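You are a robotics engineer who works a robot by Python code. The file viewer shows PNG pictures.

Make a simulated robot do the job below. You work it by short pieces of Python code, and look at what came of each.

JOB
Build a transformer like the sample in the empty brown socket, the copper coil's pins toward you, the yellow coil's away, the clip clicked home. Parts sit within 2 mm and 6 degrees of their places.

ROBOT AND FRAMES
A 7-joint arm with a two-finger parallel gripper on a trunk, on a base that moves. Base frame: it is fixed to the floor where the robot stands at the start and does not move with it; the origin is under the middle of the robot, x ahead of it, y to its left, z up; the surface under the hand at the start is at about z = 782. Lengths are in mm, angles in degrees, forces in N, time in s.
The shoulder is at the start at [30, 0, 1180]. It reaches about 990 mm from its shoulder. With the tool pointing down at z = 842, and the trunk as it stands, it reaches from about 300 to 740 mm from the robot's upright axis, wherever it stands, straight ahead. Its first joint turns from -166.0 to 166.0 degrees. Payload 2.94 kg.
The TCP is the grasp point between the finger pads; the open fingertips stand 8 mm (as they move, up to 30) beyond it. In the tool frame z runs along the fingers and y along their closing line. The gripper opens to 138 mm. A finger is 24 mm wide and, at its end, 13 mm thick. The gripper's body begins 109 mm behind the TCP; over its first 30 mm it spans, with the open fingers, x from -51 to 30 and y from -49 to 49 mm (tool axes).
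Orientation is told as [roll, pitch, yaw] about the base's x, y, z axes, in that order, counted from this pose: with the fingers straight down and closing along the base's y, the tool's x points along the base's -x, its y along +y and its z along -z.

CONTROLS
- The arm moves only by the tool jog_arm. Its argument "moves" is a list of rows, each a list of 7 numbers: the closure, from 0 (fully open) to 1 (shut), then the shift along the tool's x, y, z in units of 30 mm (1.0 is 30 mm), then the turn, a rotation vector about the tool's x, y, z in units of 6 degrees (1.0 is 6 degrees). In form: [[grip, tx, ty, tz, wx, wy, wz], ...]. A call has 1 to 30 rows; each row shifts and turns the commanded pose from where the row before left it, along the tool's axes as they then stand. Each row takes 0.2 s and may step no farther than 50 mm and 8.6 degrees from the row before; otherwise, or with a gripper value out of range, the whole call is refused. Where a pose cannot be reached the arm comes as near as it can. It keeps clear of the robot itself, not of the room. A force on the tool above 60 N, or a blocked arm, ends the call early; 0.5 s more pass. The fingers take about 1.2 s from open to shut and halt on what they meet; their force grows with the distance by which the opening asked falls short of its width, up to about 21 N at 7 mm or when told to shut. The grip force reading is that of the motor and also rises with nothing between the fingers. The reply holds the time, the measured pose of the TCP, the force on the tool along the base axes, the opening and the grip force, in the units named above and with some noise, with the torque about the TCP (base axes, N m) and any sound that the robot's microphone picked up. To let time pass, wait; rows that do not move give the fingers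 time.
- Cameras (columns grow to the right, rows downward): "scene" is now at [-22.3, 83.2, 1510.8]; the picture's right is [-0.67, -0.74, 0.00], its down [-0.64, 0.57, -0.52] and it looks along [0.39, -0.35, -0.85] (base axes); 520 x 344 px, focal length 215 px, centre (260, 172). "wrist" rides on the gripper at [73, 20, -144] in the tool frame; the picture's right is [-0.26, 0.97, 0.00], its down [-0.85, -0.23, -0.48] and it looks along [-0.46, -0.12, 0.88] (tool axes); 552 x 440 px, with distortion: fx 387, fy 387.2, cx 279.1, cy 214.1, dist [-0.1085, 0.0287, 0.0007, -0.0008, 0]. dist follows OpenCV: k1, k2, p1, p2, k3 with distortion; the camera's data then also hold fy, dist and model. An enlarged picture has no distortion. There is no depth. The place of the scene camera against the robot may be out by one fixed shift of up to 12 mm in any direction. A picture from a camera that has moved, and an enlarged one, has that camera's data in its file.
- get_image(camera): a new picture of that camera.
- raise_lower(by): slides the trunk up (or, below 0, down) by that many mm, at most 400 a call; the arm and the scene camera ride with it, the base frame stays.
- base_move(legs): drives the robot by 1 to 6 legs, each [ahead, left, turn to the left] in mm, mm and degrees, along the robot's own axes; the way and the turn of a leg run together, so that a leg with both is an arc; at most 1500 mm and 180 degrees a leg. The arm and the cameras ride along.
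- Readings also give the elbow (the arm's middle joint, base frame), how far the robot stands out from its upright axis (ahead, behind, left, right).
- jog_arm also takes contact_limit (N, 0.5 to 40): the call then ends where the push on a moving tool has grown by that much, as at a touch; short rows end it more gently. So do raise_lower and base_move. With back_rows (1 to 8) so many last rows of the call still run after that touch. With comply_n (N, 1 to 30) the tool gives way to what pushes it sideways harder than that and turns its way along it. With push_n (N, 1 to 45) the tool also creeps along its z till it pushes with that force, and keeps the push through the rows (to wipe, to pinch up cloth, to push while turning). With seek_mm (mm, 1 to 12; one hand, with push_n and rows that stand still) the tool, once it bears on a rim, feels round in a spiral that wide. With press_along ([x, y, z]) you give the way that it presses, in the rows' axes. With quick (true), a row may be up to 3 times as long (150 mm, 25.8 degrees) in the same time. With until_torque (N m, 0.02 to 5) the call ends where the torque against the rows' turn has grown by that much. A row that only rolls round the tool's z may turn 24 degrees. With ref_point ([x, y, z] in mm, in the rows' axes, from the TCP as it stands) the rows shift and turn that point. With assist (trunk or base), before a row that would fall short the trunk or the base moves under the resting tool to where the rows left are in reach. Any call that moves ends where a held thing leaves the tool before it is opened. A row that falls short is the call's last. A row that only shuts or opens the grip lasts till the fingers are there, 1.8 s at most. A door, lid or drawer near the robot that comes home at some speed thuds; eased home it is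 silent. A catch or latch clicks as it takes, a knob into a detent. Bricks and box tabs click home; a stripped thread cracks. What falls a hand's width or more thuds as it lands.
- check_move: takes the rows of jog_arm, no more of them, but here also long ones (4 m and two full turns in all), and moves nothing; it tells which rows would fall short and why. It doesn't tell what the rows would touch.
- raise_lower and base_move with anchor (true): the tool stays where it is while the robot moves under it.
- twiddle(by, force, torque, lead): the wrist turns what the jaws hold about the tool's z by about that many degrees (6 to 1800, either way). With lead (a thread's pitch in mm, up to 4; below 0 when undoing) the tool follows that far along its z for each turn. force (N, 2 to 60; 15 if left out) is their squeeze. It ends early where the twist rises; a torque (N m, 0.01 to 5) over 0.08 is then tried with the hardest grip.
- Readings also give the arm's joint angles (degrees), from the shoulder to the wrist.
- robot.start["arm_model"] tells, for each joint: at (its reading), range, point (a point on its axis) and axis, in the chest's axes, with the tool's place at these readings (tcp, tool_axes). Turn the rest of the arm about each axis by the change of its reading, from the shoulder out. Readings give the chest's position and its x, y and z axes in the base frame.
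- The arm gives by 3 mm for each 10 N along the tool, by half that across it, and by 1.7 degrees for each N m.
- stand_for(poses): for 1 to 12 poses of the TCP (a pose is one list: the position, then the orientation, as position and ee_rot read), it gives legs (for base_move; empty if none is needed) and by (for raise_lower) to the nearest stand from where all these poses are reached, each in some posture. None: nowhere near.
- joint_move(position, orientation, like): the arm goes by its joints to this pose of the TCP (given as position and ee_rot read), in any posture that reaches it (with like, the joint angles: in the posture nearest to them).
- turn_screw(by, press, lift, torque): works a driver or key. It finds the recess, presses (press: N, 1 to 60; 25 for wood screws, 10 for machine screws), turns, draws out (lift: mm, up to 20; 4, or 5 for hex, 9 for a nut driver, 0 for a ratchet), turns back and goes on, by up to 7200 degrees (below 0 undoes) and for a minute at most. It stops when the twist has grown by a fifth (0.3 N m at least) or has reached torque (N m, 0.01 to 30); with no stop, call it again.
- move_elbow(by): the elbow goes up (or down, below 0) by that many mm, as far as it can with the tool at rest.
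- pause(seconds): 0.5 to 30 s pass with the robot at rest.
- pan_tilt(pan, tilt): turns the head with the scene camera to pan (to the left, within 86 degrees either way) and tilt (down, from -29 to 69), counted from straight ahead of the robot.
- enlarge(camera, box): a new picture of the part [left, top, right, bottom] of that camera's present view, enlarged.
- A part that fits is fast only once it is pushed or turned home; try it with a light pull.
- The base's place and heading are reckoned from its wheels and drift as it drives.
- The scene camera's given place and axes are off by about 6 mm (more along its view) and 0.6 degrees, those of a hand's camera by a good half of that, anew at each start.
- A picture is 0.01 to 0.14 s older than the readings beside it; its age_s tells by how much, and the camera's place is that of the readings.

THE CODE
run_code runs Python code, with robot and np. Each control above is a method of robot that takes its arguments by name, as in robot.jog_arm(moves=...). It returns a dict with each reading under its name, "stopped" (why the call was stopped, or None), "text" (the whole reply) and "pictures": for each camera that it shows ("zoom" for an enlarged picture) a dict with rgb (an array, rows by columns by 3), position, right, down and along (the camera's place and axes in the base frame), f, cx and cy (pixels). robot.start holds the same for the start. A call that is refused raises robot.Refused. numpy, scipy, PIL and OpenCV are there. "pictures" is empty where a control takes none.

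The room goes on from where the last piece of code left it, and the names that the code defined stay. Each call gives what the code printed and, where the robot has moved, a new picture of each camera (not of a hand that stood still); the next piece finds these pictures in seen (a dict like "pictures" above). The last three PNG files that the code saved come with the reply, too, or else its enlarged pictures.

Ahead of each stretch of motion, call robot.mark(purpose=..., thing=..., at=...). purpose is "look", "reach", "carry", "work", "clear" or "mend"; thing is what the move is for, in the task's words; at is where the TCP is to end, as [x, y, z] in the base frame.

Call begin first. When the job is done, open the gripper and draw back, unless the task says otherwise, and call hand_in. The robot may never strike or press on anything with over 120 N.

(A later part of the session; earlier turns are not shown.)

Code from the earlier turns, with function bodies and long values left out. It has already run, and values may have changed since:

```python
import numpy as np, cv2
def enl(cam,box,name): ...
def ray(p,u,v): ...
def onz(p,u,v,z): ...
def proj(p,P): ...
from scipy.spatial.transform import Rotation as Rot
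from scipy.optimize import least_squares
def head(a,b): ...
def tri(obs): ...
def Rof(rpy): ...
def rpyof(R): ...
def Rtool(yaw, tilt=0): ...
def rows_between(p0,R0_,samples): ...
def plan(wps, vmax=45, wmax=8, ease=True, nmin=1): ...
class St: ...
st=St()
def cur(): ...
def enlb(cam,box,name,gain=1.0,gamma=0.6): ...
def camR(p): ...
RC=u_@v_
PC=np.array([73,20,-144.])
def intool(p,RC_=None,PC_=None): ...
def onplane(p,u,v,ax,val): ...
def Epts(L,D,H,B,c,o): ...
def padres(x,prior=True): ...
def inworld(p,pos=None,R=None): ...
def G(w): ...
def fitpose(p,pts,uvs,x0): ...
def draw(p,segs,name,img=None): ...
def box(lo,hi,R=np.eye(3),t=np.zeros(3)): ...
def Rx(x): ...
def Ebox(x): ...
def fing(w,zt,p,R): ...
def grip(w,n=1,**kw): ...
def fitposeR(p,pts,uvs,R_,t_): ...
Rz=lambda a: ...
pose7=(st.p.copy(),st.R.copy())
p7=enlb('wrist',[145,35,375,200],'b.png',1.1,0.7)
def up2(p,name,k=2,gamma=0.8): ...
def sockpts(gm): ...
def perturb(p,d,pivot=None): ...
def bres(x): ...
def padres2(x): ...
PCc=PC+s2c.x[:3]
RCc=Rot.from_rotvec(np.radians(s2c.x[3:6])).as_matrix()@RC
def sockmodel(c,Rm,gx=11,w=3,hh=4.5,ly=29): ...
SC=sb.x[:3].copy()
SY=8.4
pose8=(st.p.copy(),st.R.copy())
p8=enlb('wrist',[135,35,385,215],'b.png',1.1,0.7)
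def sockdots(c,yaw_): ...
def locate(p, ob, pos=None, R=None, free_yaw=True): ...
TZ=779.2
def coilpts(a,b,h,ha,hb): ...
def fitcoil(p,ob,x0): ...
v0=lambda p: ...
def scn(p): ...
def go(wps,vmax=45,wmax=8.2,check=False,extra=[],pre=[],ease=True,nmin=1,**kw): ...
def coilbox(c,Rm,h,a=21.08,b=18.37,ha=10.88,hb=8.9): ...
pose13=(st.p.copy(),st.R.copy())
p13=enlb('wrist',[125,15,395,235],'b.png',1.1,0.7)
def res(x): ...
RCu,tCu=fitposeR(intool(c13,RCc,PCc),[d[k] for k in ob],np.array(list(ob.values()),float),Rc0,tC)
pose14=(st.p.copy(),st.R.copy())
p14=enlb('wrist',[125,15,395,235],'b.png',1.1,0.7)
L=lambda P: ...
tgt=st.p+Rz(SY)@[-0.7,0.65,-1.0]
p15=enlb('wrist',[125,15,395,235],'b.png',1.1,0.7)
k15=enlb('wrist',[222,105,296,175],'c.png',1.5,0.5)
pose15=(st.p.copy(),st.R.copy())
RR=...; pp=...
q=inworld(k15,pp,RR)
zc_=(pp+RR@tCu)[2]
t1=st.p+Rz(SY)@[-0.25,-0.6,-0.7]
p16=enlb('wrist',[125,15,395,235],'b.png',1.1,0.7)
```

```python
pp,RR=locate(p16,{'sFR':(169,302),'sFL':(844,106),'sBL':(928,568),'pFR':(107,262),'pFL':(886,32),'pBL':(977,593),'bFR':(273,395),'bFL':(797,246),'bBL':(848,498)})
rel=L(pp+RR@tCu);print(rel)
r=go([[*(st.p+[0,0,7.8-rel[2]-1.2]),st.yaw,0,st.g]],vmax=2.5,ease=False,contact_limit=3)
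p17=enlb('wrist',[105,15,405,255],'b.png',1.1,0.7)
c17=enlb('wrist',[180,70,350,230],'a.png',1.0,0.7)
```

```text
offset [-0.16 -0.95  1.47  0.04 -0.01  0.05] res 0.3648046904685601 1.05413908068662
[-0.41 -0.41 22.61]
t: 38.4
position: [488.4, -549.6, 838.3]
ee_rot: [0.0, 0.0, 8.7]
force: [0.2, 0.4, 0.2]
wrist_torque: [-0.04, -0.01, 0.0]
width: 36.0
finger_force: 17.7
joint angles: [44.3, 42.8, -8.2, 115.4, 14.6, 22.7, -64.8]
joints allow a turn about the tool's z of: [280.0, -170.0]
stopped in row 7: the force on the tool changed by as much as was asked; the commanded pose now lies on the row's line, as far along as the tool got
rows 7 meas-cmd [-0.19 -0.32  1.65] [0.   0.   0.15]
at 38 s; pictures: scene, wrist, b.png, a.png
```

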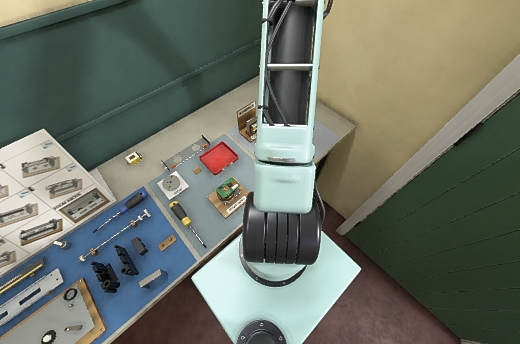

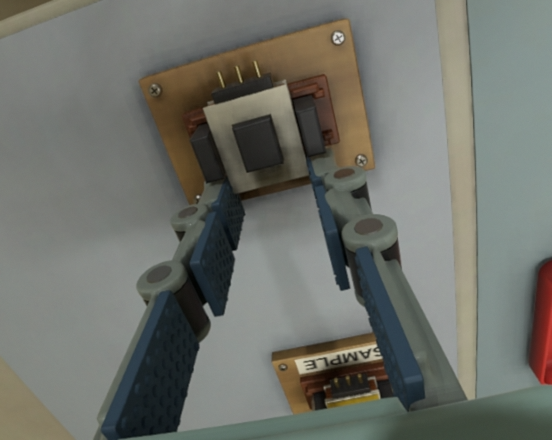

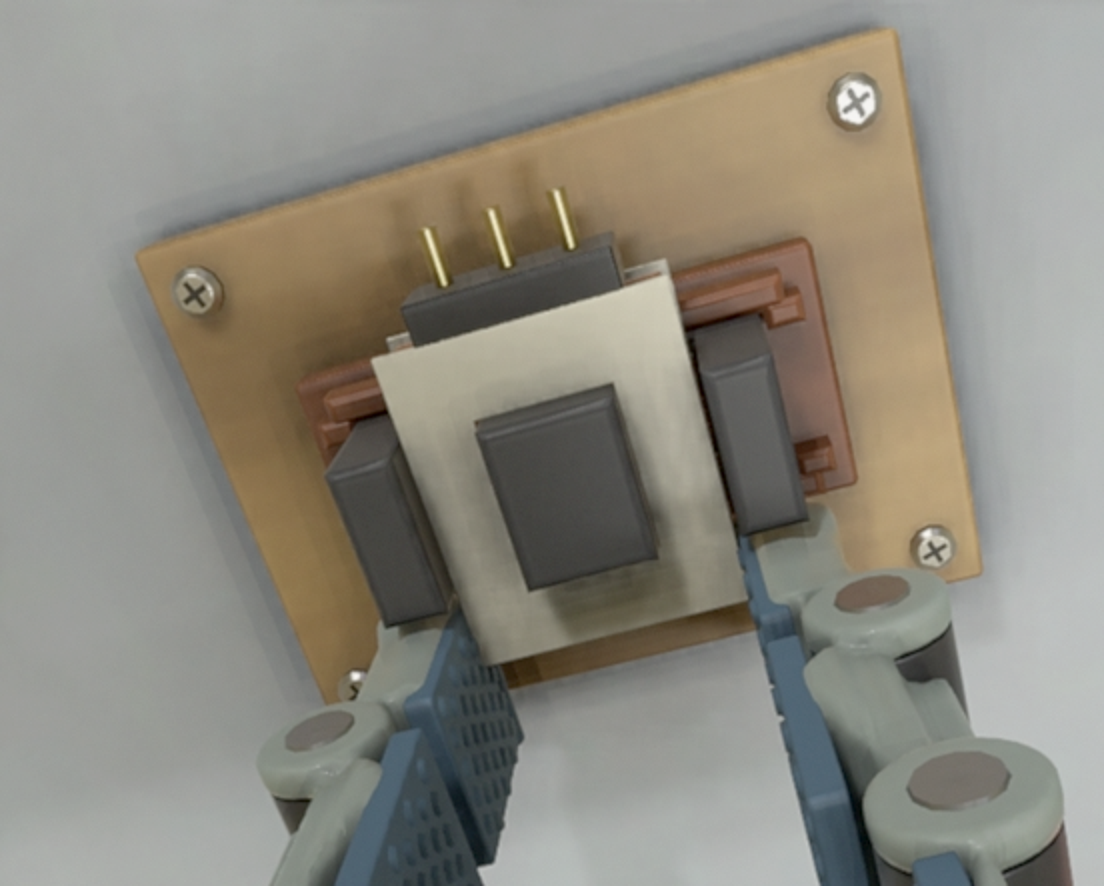

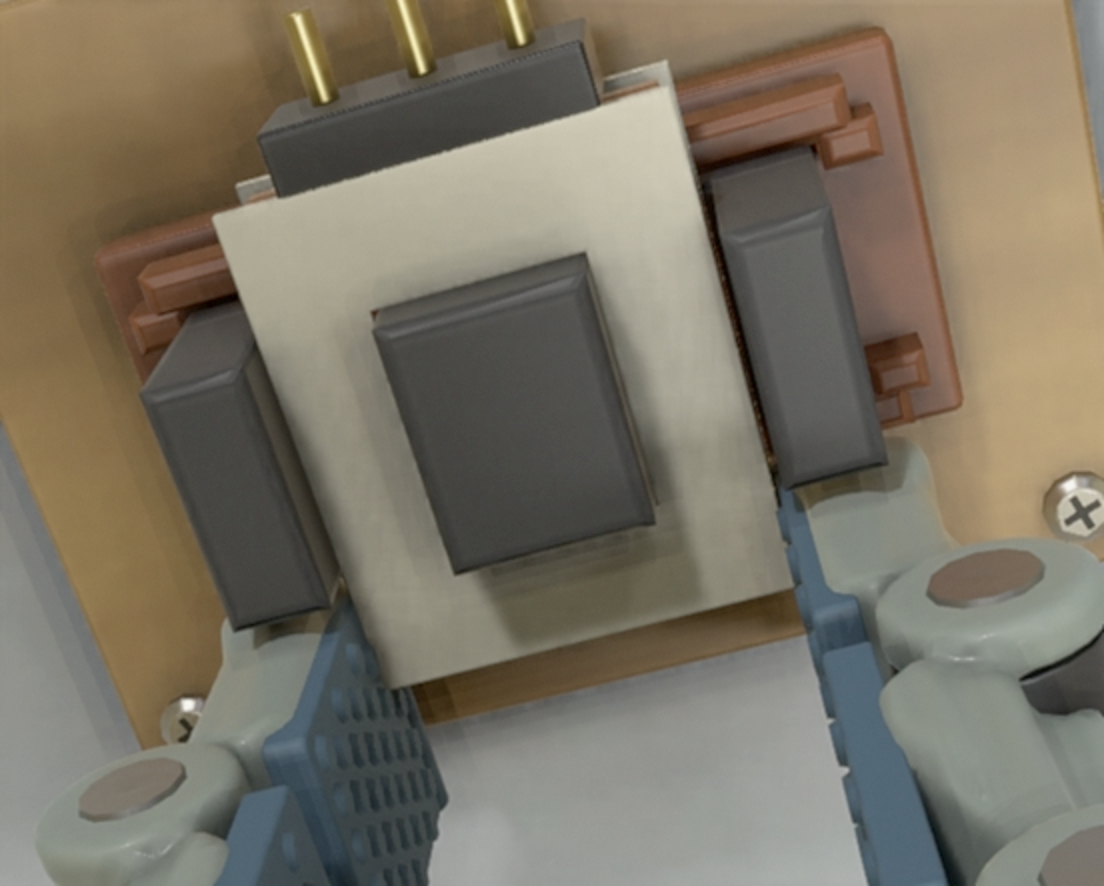

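```python
pp,RR=locate(p17,{'sFR':(195,293),'sFL':(856,102),'sBL':(934,550),'pFR':(134,253),'pFL':(897,29),'pBL':(984,575),'bFR':(294,383),'bFL':(810,240),'bBL':(858,485)})
print(L(pp+RR@tCu))
st.p=st.p+[0,0,max(0,pp[2]-st.p[2]-0.9)]
ye=np.array([809.8,-24.7,TZ]);hy=-78.7
gye=ye+[0,0,24.5-13+30]
wp=[[*(st.p+[3,0,42]),8,0,G(48)],[540,-460,935,-10,0,G(52)],[730,-180,930,-58,0,G(54)],[*(gye+[-3,-12,62]),-76,0,G(54)],[*(gye+[0,0,30]),hy,0,G(54)]]
go(wp,check=True)
if abs(L(pp+RR@tCu)[2]-7.8)<0.8:
    robot.mark(purpose='clear',thing='copper coil',at=[float(v) for v in wp[0][:3]])
    r=grip(47)
    robot.mark(purpose='reach',thing='yellow coil',at=[float(v) for v in gye])
    r=go(wp)
    pose18=(st.p.copy(),st.R.copy())
    y18=enlb('wrist',[195,90,355,240],'a.png',1.0,0.8)
    draw(inworld(y18),[((255,0,0),coilbox(ye,Rz(hy),24.3))],'b.png')
    k18=enlb('scene',[270,138,310,176],'c.png',1,0.8)
```

```text
offset [ 0.64 -1.38  2.79  0.04 -0.03  0.1 ] res 0.4081728170102919 0.7531457235259609
[ 0.33 -0.97  7.91]
17 every row is in reach
t: 38.9
position: [488.4, -549.6, 838.3]
ee_rot: [0.0, 0.0, 8.7]
force: [-0.5, -0.4, 0.4]
mean force: [-0.21, -0.05, -0.17]
wrist_torque: [0.0, 0.04, -0.02]
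width: 46.2
finger_force: 0.0
joint angles: [44.3, 42.8, -8.2, 115.5, 14.6, 22.7, -64.8]
elbow: [389.1, -417.1, 1421.8]
joints allow a turn about the tool's z of: [280.0, -170.0]
trunk travel left (down, up): [-400.0, 53.0]
robot x, y, heading: [143.4, -258.6, 7.6]
stands out: [352.0, 283.0, 283.0, 388.0]
chest position: [146.2, -257.0, 1179.8]
chest axes: [[0.9909, 0.1349, 0.0], [-0.1349, 0.9909, 0.0], [0.0, 0.0, 1.0]]
head pan, tilt: [-41.9, 58.6]
t: 42.8
position: [809.7, -24.5, 851.5]
ee_rot: [-0.3, -0.1, -78.4]
force: [-0.7, -0.4, -0.4]
wrist_torque: [0.03, -0.07, 0.05]
width: 53.6
finger_force: 0.1
joint angles: [-22.7, 74.2, -27.8, 47.1, 29.9, 64.3, 86.6]
joints allow a turn about the tool's z of: [90.0, -280.0]
rows 17 meas-cmd [-0.1  0.2  0.8] [-0.16  0.27  0.3 ]
at 43 s; pictures: scene, wrist, a.png, b.png, c.png
```

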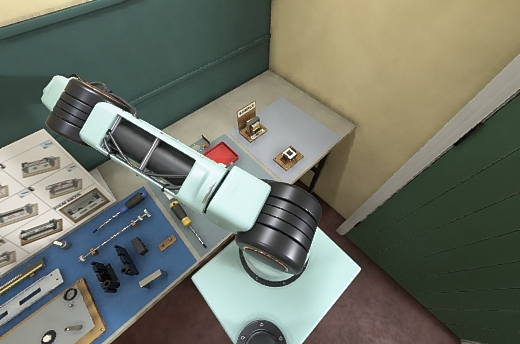

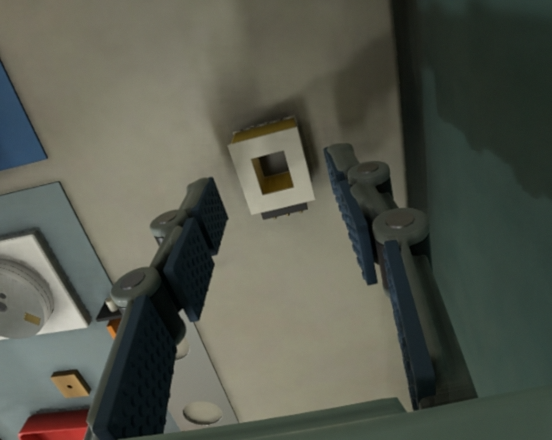

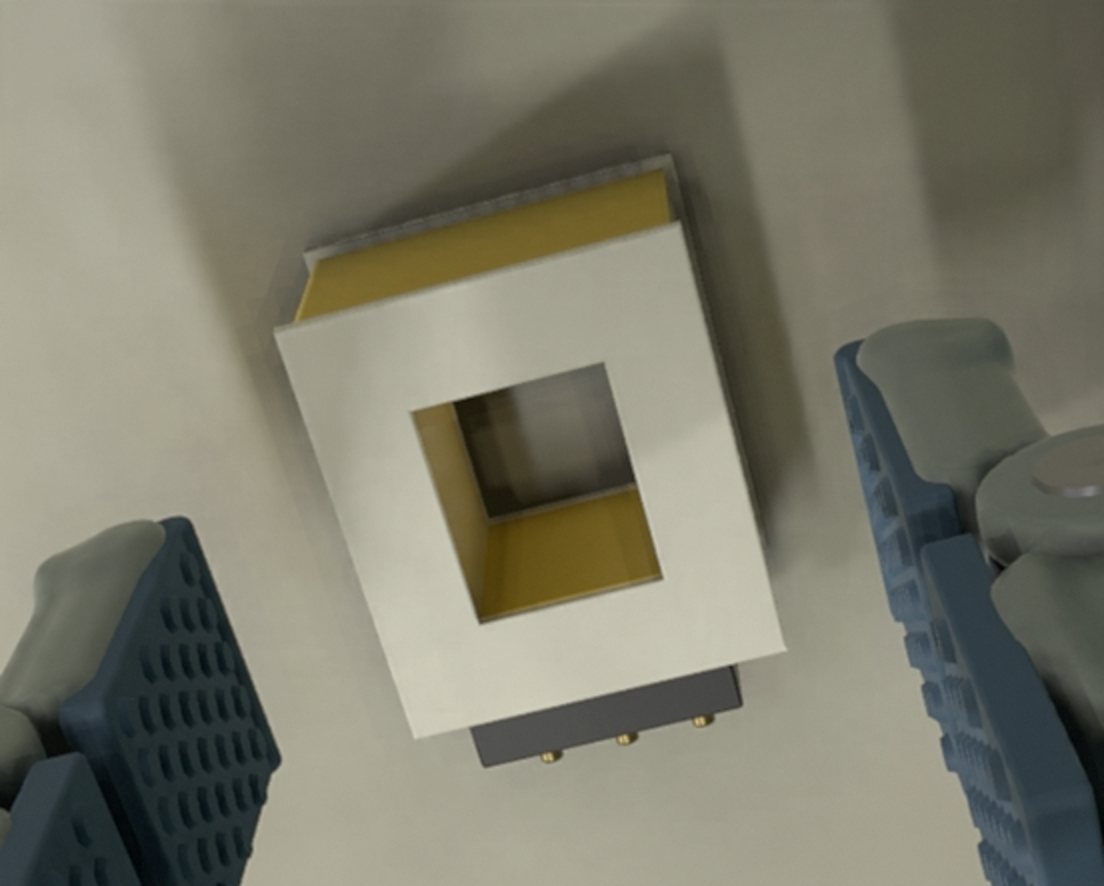

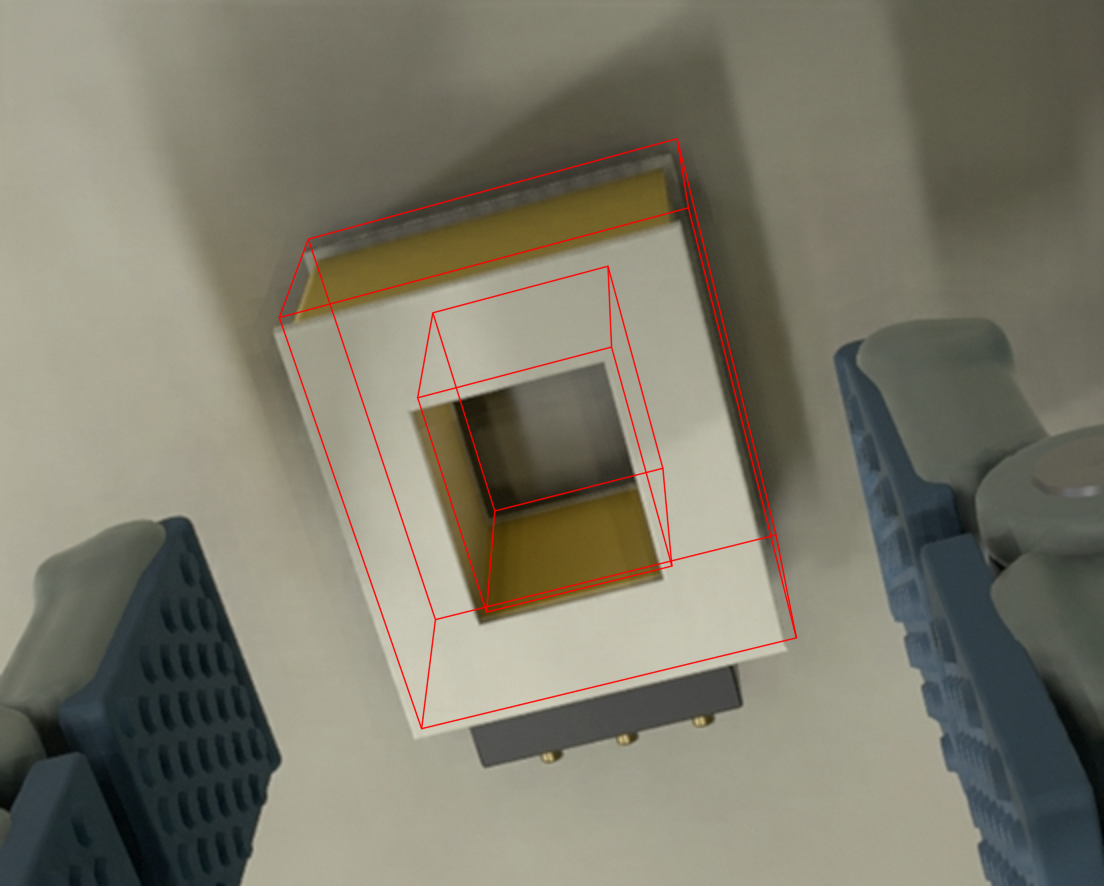

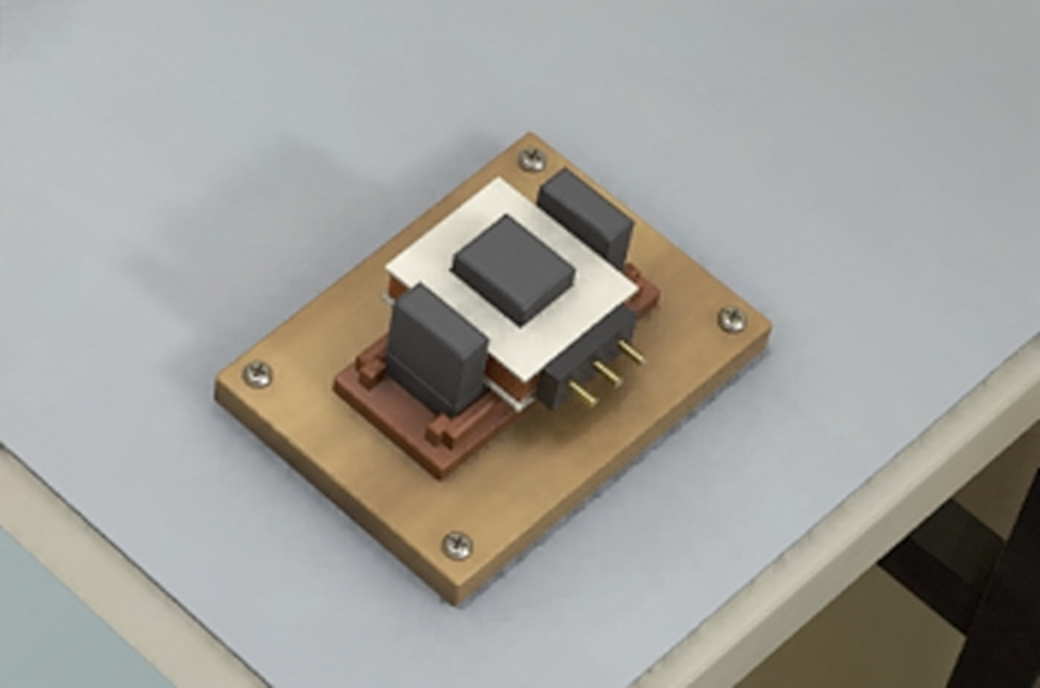

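```python
ob18={'tmm':(274,333),'tmp':(682,226),'tpp':(788,650),'tpm':(415,740),'hmm':(409,411),'hmp':(605,361),'hpp':(664,579),'hpm':(479,626),'bmm':(304,250),'bmp':(671,153)}
q=inworld(y18)
def res(x):
    d=coilpts(21.08,18.37,x[4],x[5],x[6]);Rm=Rz(x[3]);c=x[:3]
    return np.concatenate([proj(q,c+Rm@d[n])-uv for n,uv in ob18.items()])
s=least_squares(res,[*ye,hy,24,11,9]);print(s.x,s.fun.std(),np.abs(s.fun).max())
ye=s.x[:3].copy();hy=s.x[3];HY=s.x[4]
gye=ye+[0,0,HY-13+30]
robot.mark(purpose='reach',thing='yellow coil',at=[float(v) for v in gye])
r=go([[*(gye+[0,0,16]),hy,0,G(50)],[*gye,hy,0,G(50)]],vmax=14)
y19=enlb('wrist',[195,110,355,260],'a.png',1.0,0.8)
draw(inworld(y19),[((255,0,0),coilbox(ye,Rz(hy),HY))],'a.png');
```

```text
[809.07 -26.3  777.86 -78.9   25.01  10.98   9.  ] 0.7179670136092557 1.1653187809313295
t: 43.9
position: [809.2, -27.1, 820.9]
ee_rot: [-0.2, -0.1, -78.8]
force: [-1.0, -0.3, -0.4]
wrist_torque: [0.02, -0.04, -0.01]
width: 49.6
finger_force: 0.1
joint angles: [-22.2, 77.0, -27.2, 46.3, 30.3, 62.1, 86.8]
joints allow a turn about the tool's z of: [90.0, -280.0]
rows 4 meas-cmd [ 0.13 -0.8   1.02] [-0.14  0.18  0.09]
at 44 s; pictures: scene, wrist, a.png
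```

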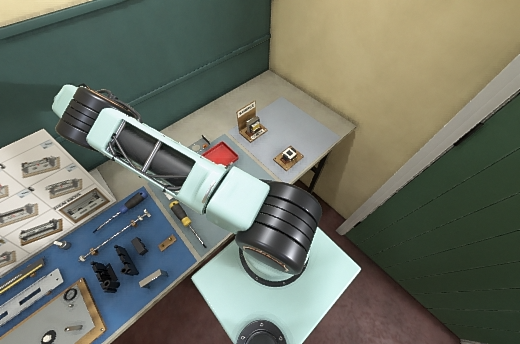

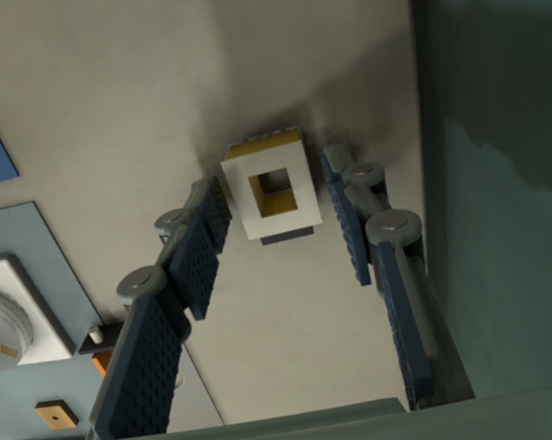

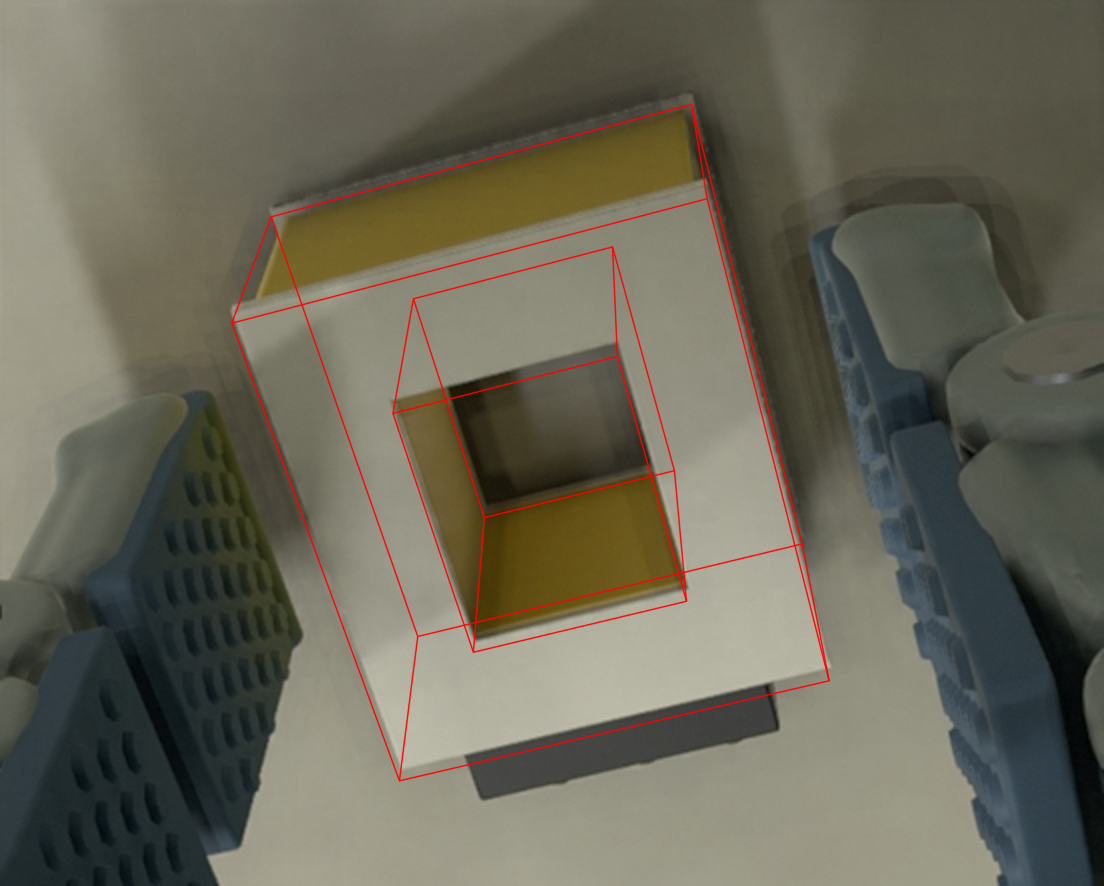

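```python
r=grip(27,2)
y20=enlb('wrist',[195,110,355,260],'a.png',1.0,0.7)
```

```text
t: 44.8
position: [809.1, -27.0, 820.8]
ee_rot: [-0.2, -0.1, -78.8]
force: [0.3, 0.0, -0.7]
mean force: [0.17, 0.01, -0.08]
wrist_torque: [0.03, 0.0, -0.02]
width: 36.0
finger_force: 19.1
joint angles: [-22.2, 77.0, -27.2, 46.3, 30.3, 62.1, 86.8]
elbow: [492.3, -84.4, 1230.3]
joints allow a turn about the tool's z of: [90.0, -280.0]
trunk travel left (down, up): [-400.0, 53.0]
robot x, y, heading: [143.4, -258.6, 7.6]
stands out: [738.0, 283.0, 283.0, 283.0]
chest position: [146.2, -257.0, 1179.8]
chest axes: [[0.9909, 0.1349, 0.0], [-0.1349, 0.9909, 0.0], [0.0, 0.0, 1.0]]
head pan, tilt: [-41.9, 58.6]
at 45 s; pictures: scene, wrist, a.png
```

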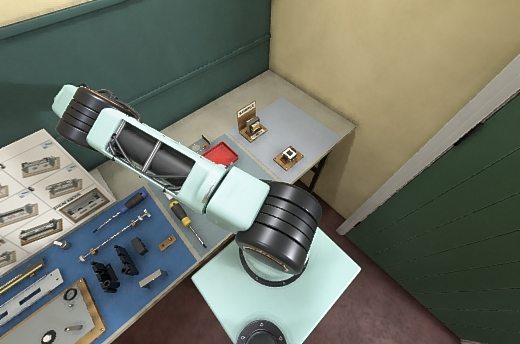

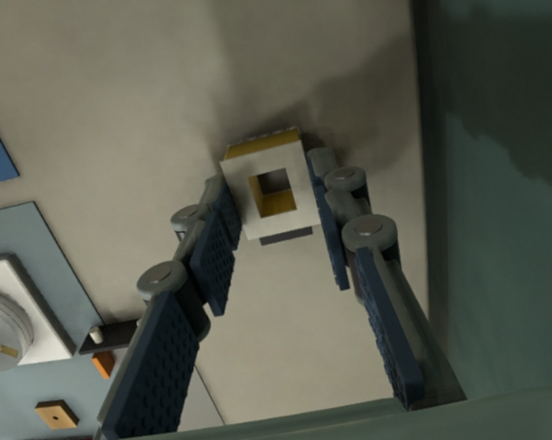

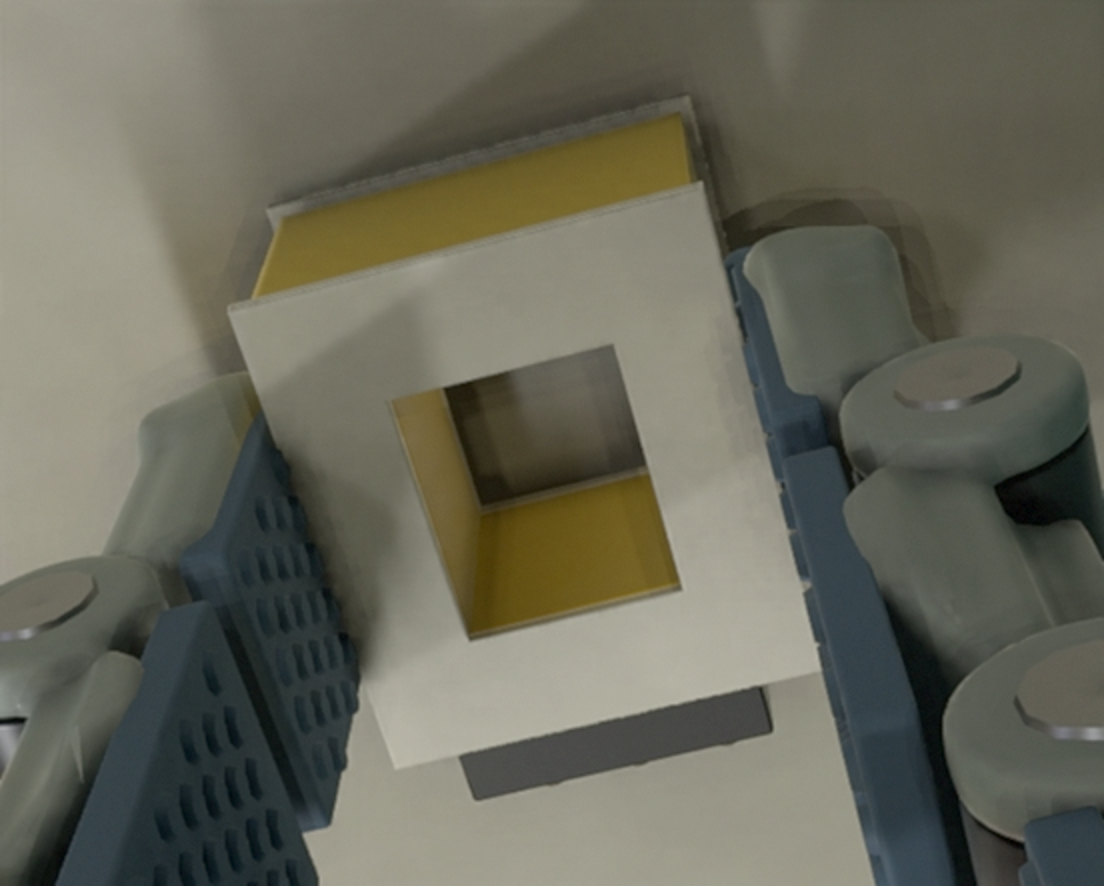

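```python
ob20={'tmm':(227,311),'tmp':(703,187),'tpm':(395,770),'hmm':(387,401),'hmp':(613,344),'hpp':(683,591),'hpm':(469,641),'bmm':(266,205),'bmp':(690,96),'xb':(482,508)}
q=intool(y20,RCc,PCc); Ry0=Rtool(0,0).T
def res(x):
    d=coilpts(21.08,18.37,x[6],10.93,8.95);d['xb']=np.array([10.93,-8.95,0]);Rm=Rot.from_rotvec(np.radians(x[3:6])).as_matrix()@Ry0
    return np.r_[np.concatenate([proj(q,x[:3]+Rm@d[n])-uv for n,uv in ob20.items()]),x[3:5]/0.2]
s=least_squares(res,[0,0,42,0,0,0,24.3]);print(s.x,s.fun.std(),np.abs(s.fun).max())
tY=s.x[:3].copy();RY=Rot.from_rotvec(np.radians(s.x[3:6])).as_matrix()@Ry0;HY=s.x[6]
Rs=Rtool(SY,0); seatY=SC+Rz(SY)@[0.2,-0.4,19.5]-Rs@tY+[0.2,0.7,-0.8]; pre=seatY+[0,0,6.3+5]; g=st.g
wp=[[*(st.p+[-2,-3,42]),hy+2,0,g],[720,-170,935,-58,0,g],[530,-440,945,-12,0,g],[*(pre+[2,10,32]),6,0,g],[*pre,SY,0,g]]
go(wp,vmax=42,check=True)
robot.mark(purpose='carry',thing='yellow coil',at=[float(v) for v in seatY])
r=go(wp,vmax=42)
pose21=(st.p.copy(),st.R.copy())
y21=enlb('wrist',[195,110,355,260],'a.png',1.0,0.7)
p21=enlb('wrist',[135,45,405,255],'b.png',1.1,0.7)
k21=enlb('wrist',[236,155,310,228],'c.png',1.5,0.5)
```

```text
[ 0.91  0.02 41.94 -0.23  0.09  0.06 24.7 ] 0.797169469054649 1.9108186481702205
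19 every row is in reach
t: 49.0
position: [466.4, -552.9, 869.8]
ee_rot: [-0.1, 0.2, 8.2]
force: [0.1, 0.2, -1.1]
wrist_torque: [-0.04, -0.01, 0.0]
width: 36.0
finger_force: 18.5
joint angles: [44.2, 37.3, -11.0, 119.0, 15.3, 25.1, -67.5]
joints allow a turn about the tool's z of: [280.0, -170.0]
rows 19 meas-cmd [0.73 0.29 0.3 ] [-0.13  0.18 -0.2 ]
at 49 s; pictures: scene, wrist, a.png, b.png, c.png
```

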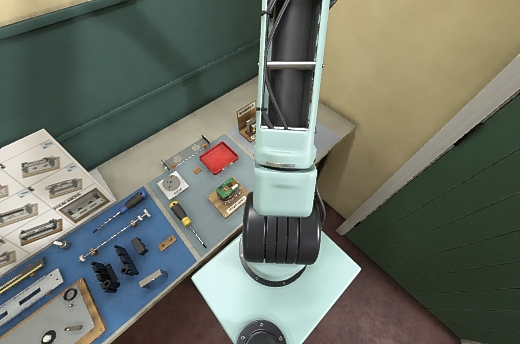

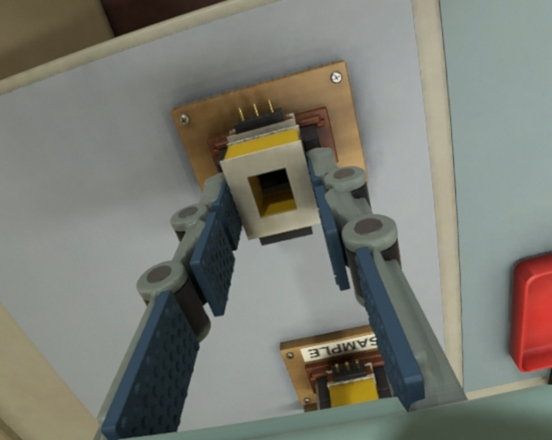

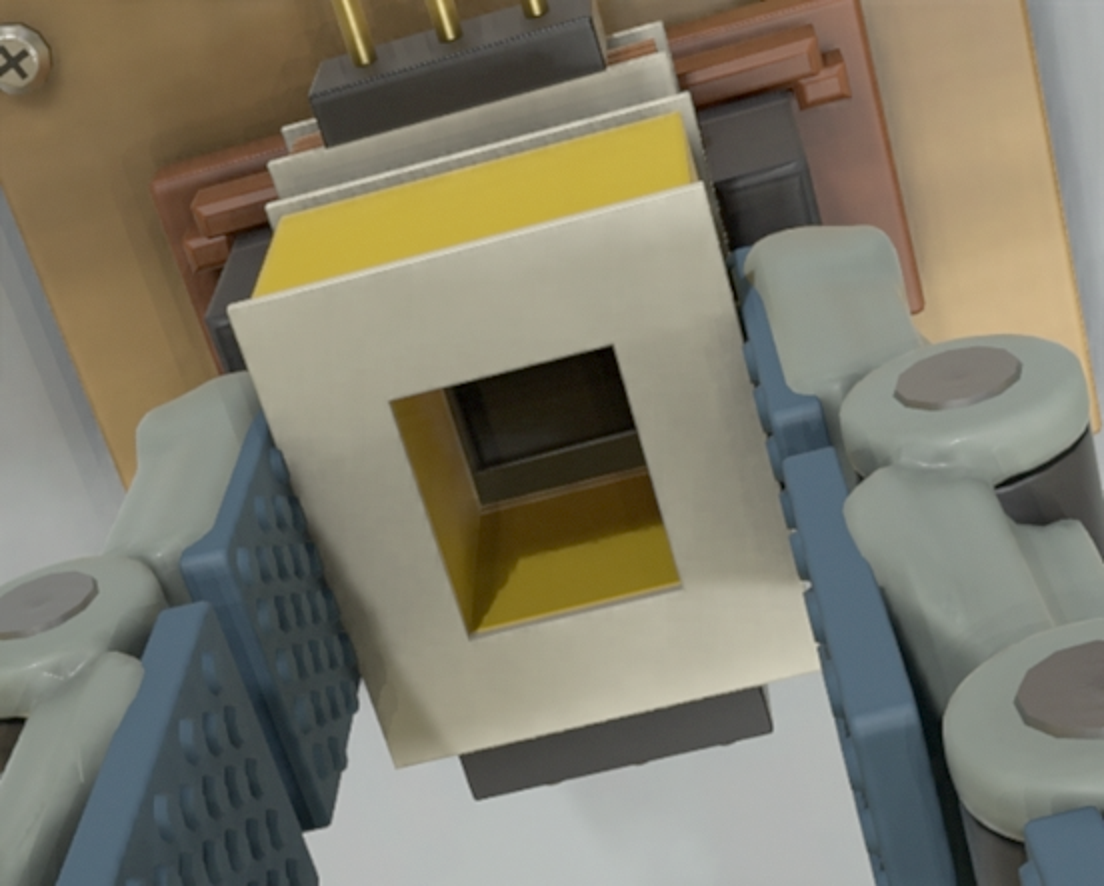

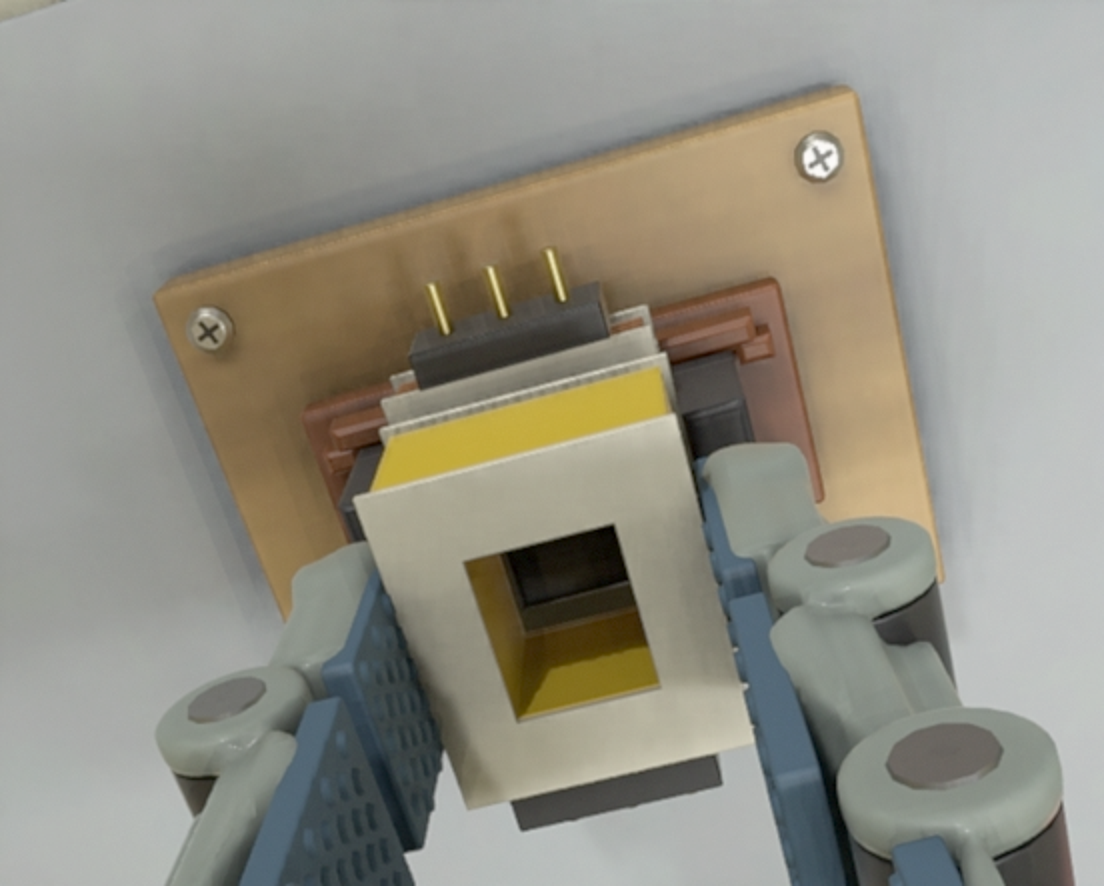

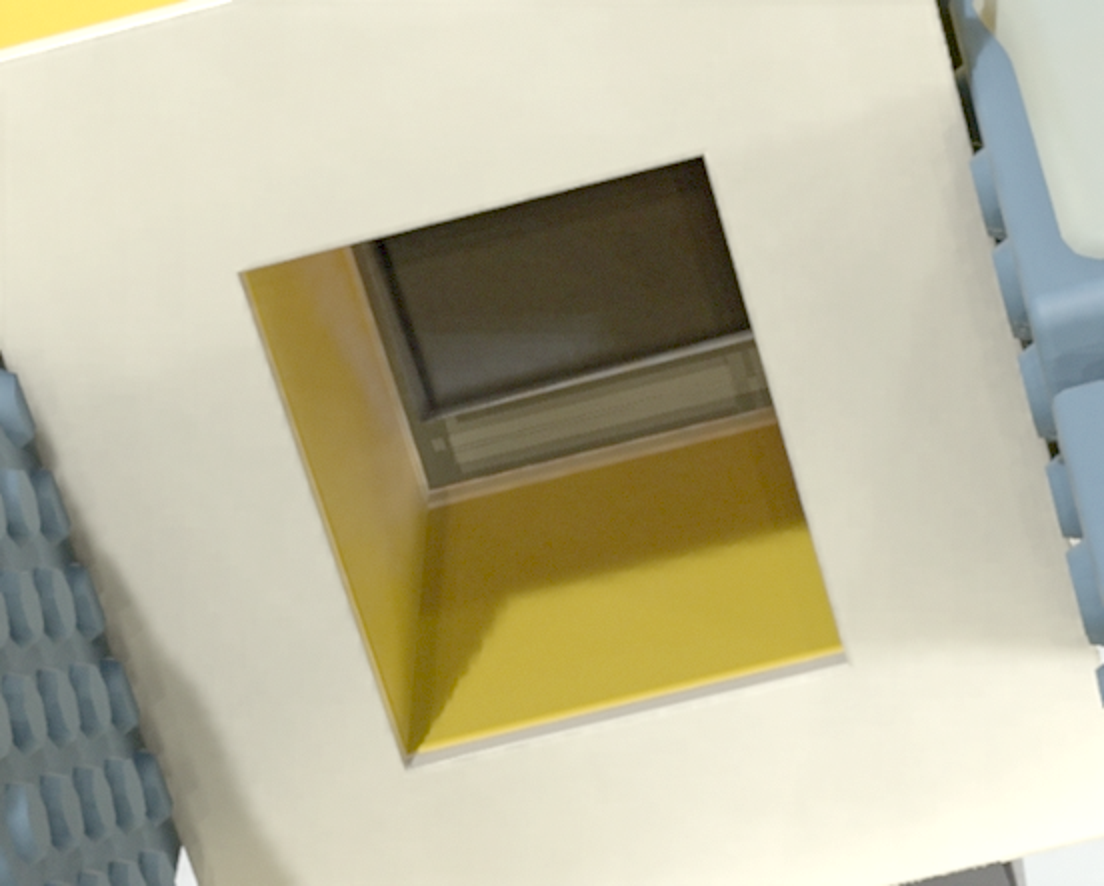

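```python
pp,RR=locate(p21,{'sFR':(208,331),'sFL':(819,159),'pFR':(152,297),'pFL':(858,92),'pBL':(946,580),'bFR':(303,415),'bFL':(779,283),'bBL':(824,500)})
print('coil rel socket',L(pp+RR@tY),Rot.from_matrix(Rz(SY).T@RR@RY).as_euler('xyz',degrees=True))
q=inworld(k21,pp,RR); zc_=(pp+RR@tY)[2]
print('leg corner',L(onz(q,424,423,SC[2]+25.7)),L(onz(q,367,243,SC[2]+25.7)),L(onz(q,752,338,SC[2]+25.7)))
print('hole bottom',L(onz(q,429,490,zc_)),L(onz(q,352,246,zc_)),L(onz(q,773,404,zc_)))
q=inworld(y21,pp,RR)
print('copper top',L(onz(q,267,166,SC[2]+19.5)),L(onz(q,671,57,SC[2]+19.5)),'legs',L(onz(q,205,317,SC[2]+25.7)),L(onz(q,807,160,SC[2]+25.7)))
```

```text
offset [ 0.46  0.14  1.44  0.01 -0.01 -0.15] res 0.49471704035005065 0.9127930420519116
coil rel socket [ 0.98  0.34 31.44] [ 0.24  0.08 -0.22]
leg corner [10.92 -8.79 25.7 ] [ 1.93 -8.73 25.7 ] [10.82  6.42 25.7 ]
hole bottom [11.59 -8.54 31.44] [-0.32 -8.42 31.44] [11.59  7.01 31.44]
copper top [-20.38 -19.42  19.5 ] [-20.26  17.78  19.5 ] legs [-10.34 -27.97  25.7 ] [-10.1   27.08  25.7 ]
at 49 s; pictures: none, as the robot has not moved
```

```python
t1=st.p+Rz(SY)@[-0.25,-0.35,-2.0]
r=go([[*t1,st.yaw+0.15,0,st.g],[*(t1+[0,0,-11.2]),st.yaw+0.15,0,st.g]],vmax=1.4,ease=False,contact_limit=3)
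y22=enlb('wrist',[195,110,355,260],'a.png',1.0,0.7)
p22=enlb('wrist',[135,45,405,255],'b.png',1.1,0.7)
k22=enlb('wrist',[236,155,310,228],'c.png',1.5,0.5)
```

```text
t: 51.7
position: [465.1, -554.8, 859.7]
ee_rot: [-0.1, 0.3, 8.1]
force: [0.1, 0.1, 1.0]
wrist_torque: [-0.02, -0.05, -0.01]
width: 36.0
finger_force: 18.4
joint angles: [44.8, 38.9, -10.3, 118.7, 15.7, 23.7, -67.8]
joints allow a turn about the tool's z of: [280.0, -170.0]
stopped in row 10: the force on the tool changed by as much as was asked; the commanded pose now lies on the row's line, as far along as the tool got
rows 10 meas-cmd [-0.38 -1.23  3.4 ] [-0.14  0.28 -0.45]
at 52 s; pictures: scene, wrist, a.png, b.png, c.png
```

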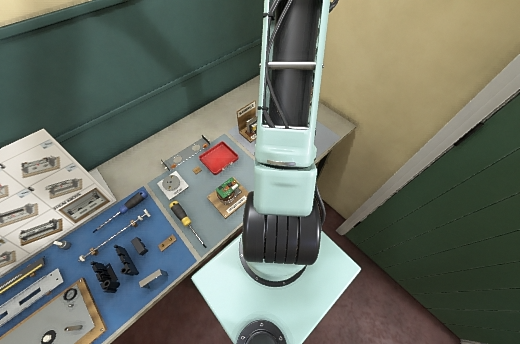

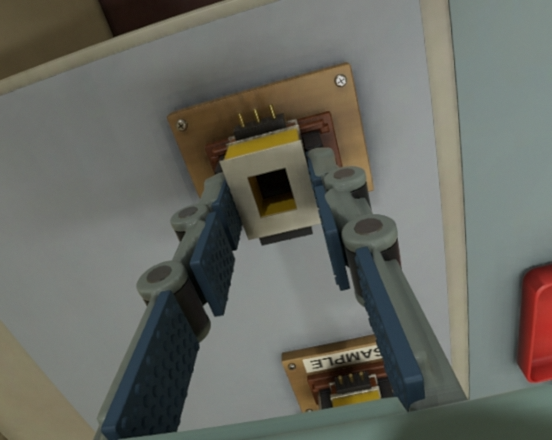

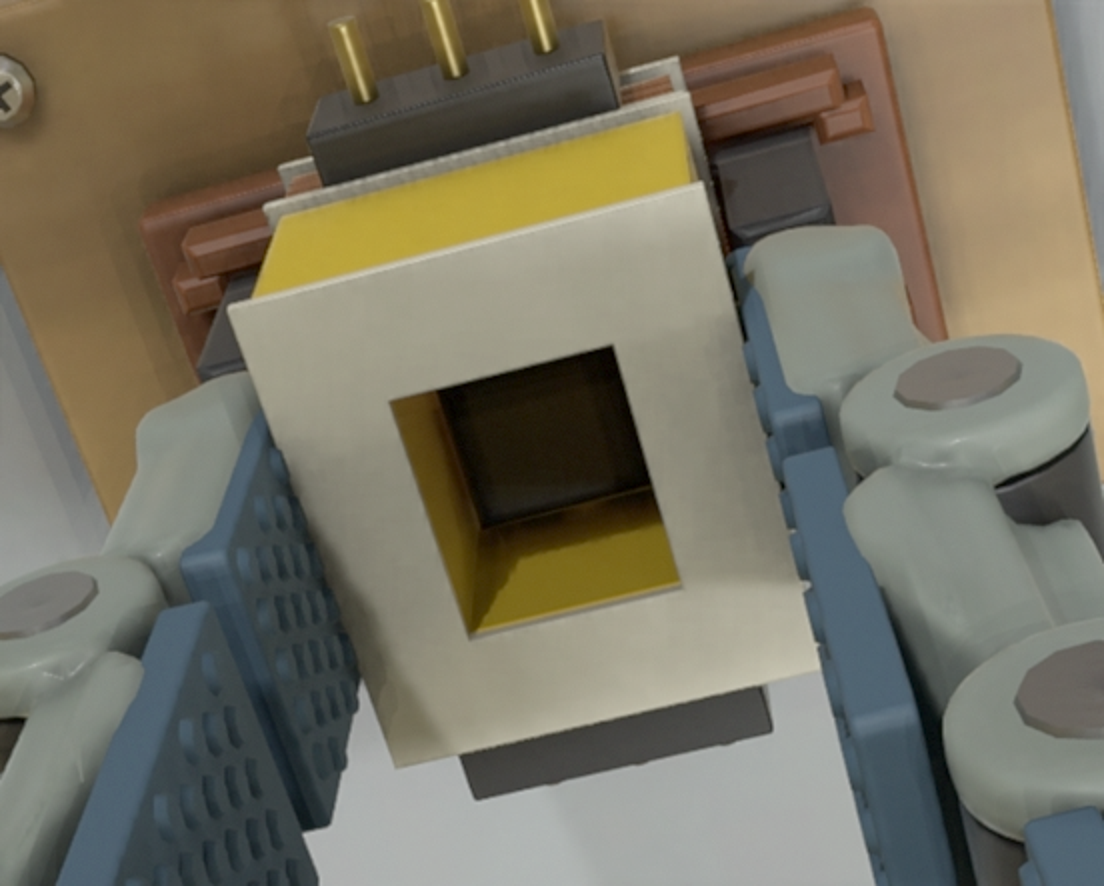

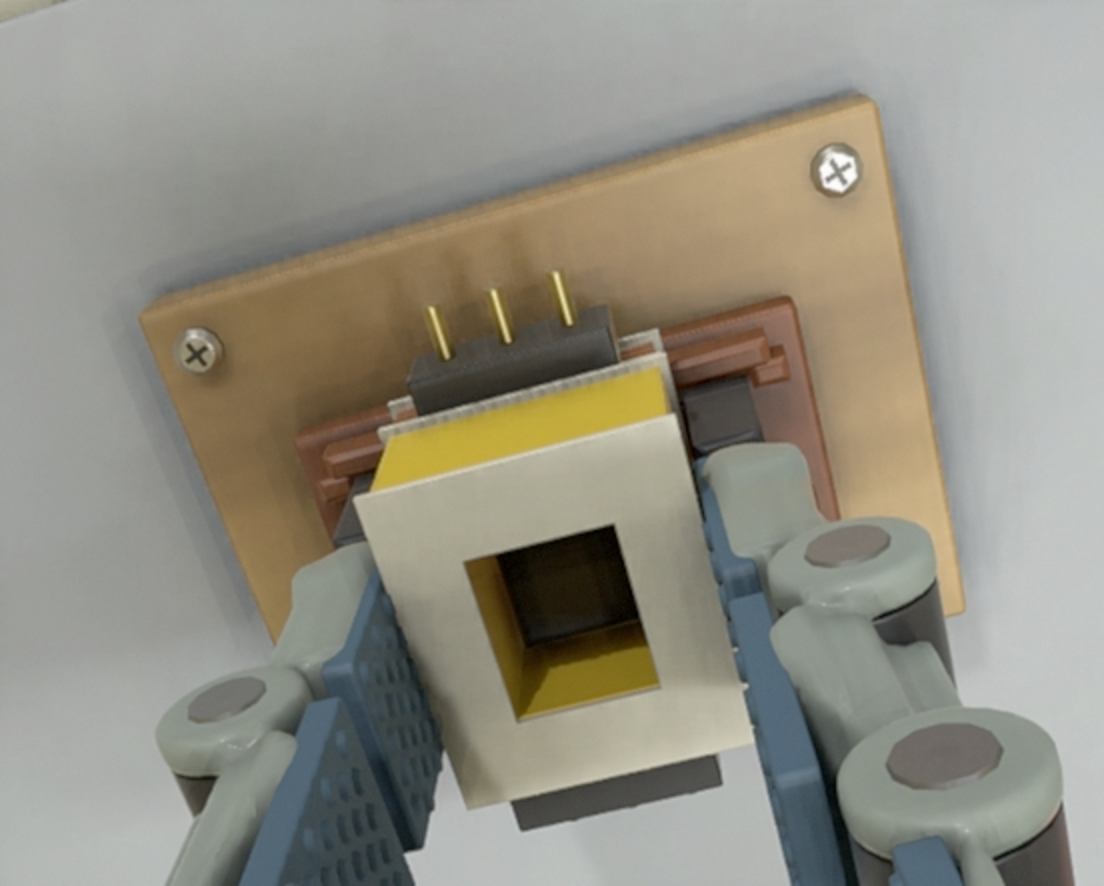

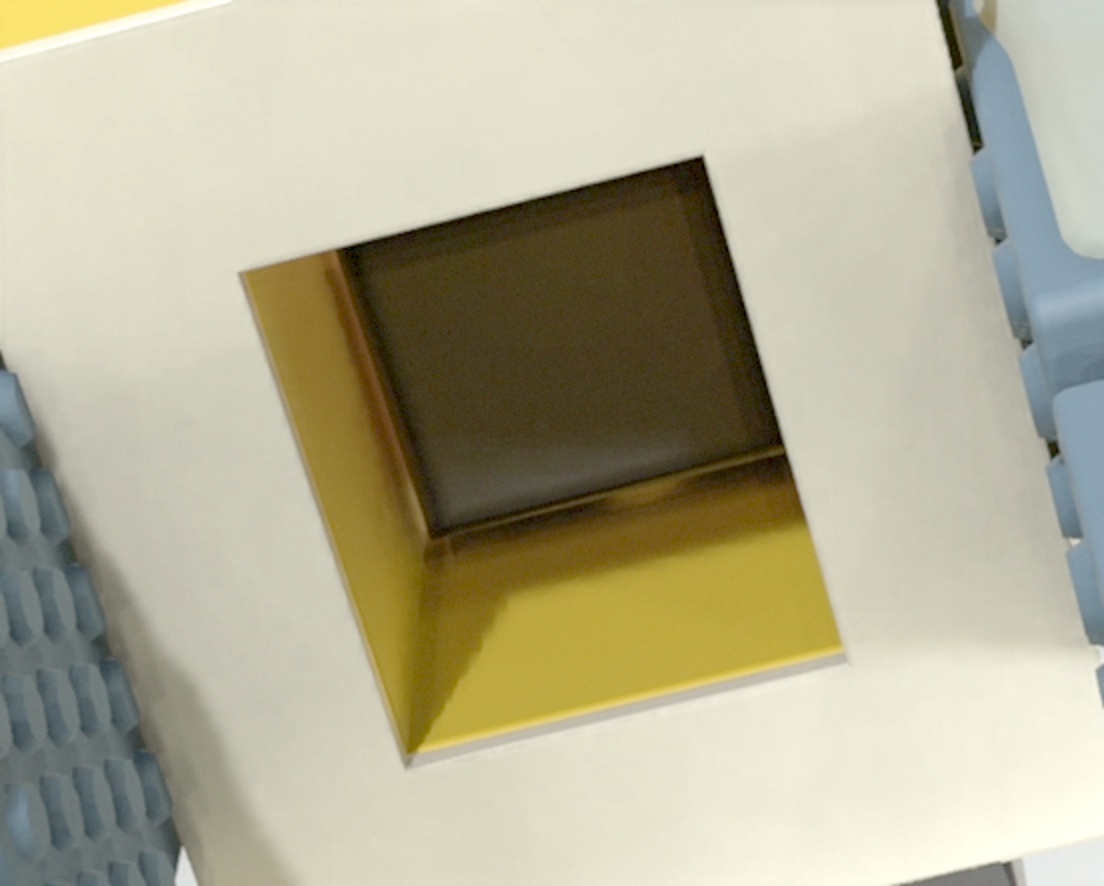

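```python
pp,RR=locate(p22,{'sFR':(196,354),'sFL':(838,174),'pFR':(137,318),'pFL':(877,105),'pBL':(967,612),'bFR':(293,440),'bFL':(796,303)})
print('coil rel socket',L(pp+RR@tY),Rot.from_matrix(Rz(SY).T@RR@RY).as_euler('xyz',degrees=True))
a22=enlb('scene',[85,205,185,300],'a.png',1.0,0.8)
u22=enlb('scene',[124,232,156,260],'b.png',1.3,0.7)
cl22=enlb('scene',[135,264,173,296],'c.png',1.0,0.8)
```

```text
offset [ 0.47 -0.33  2.88  0.01 -0.   -0.28] res 0.5035703011585375 0.9802636565174984
coil rel socket [ 0.67 -0.47 19.68] [ 0.25  0.09 -0.19]
at 52 s; pictures: a.png, b.png, c.png
```

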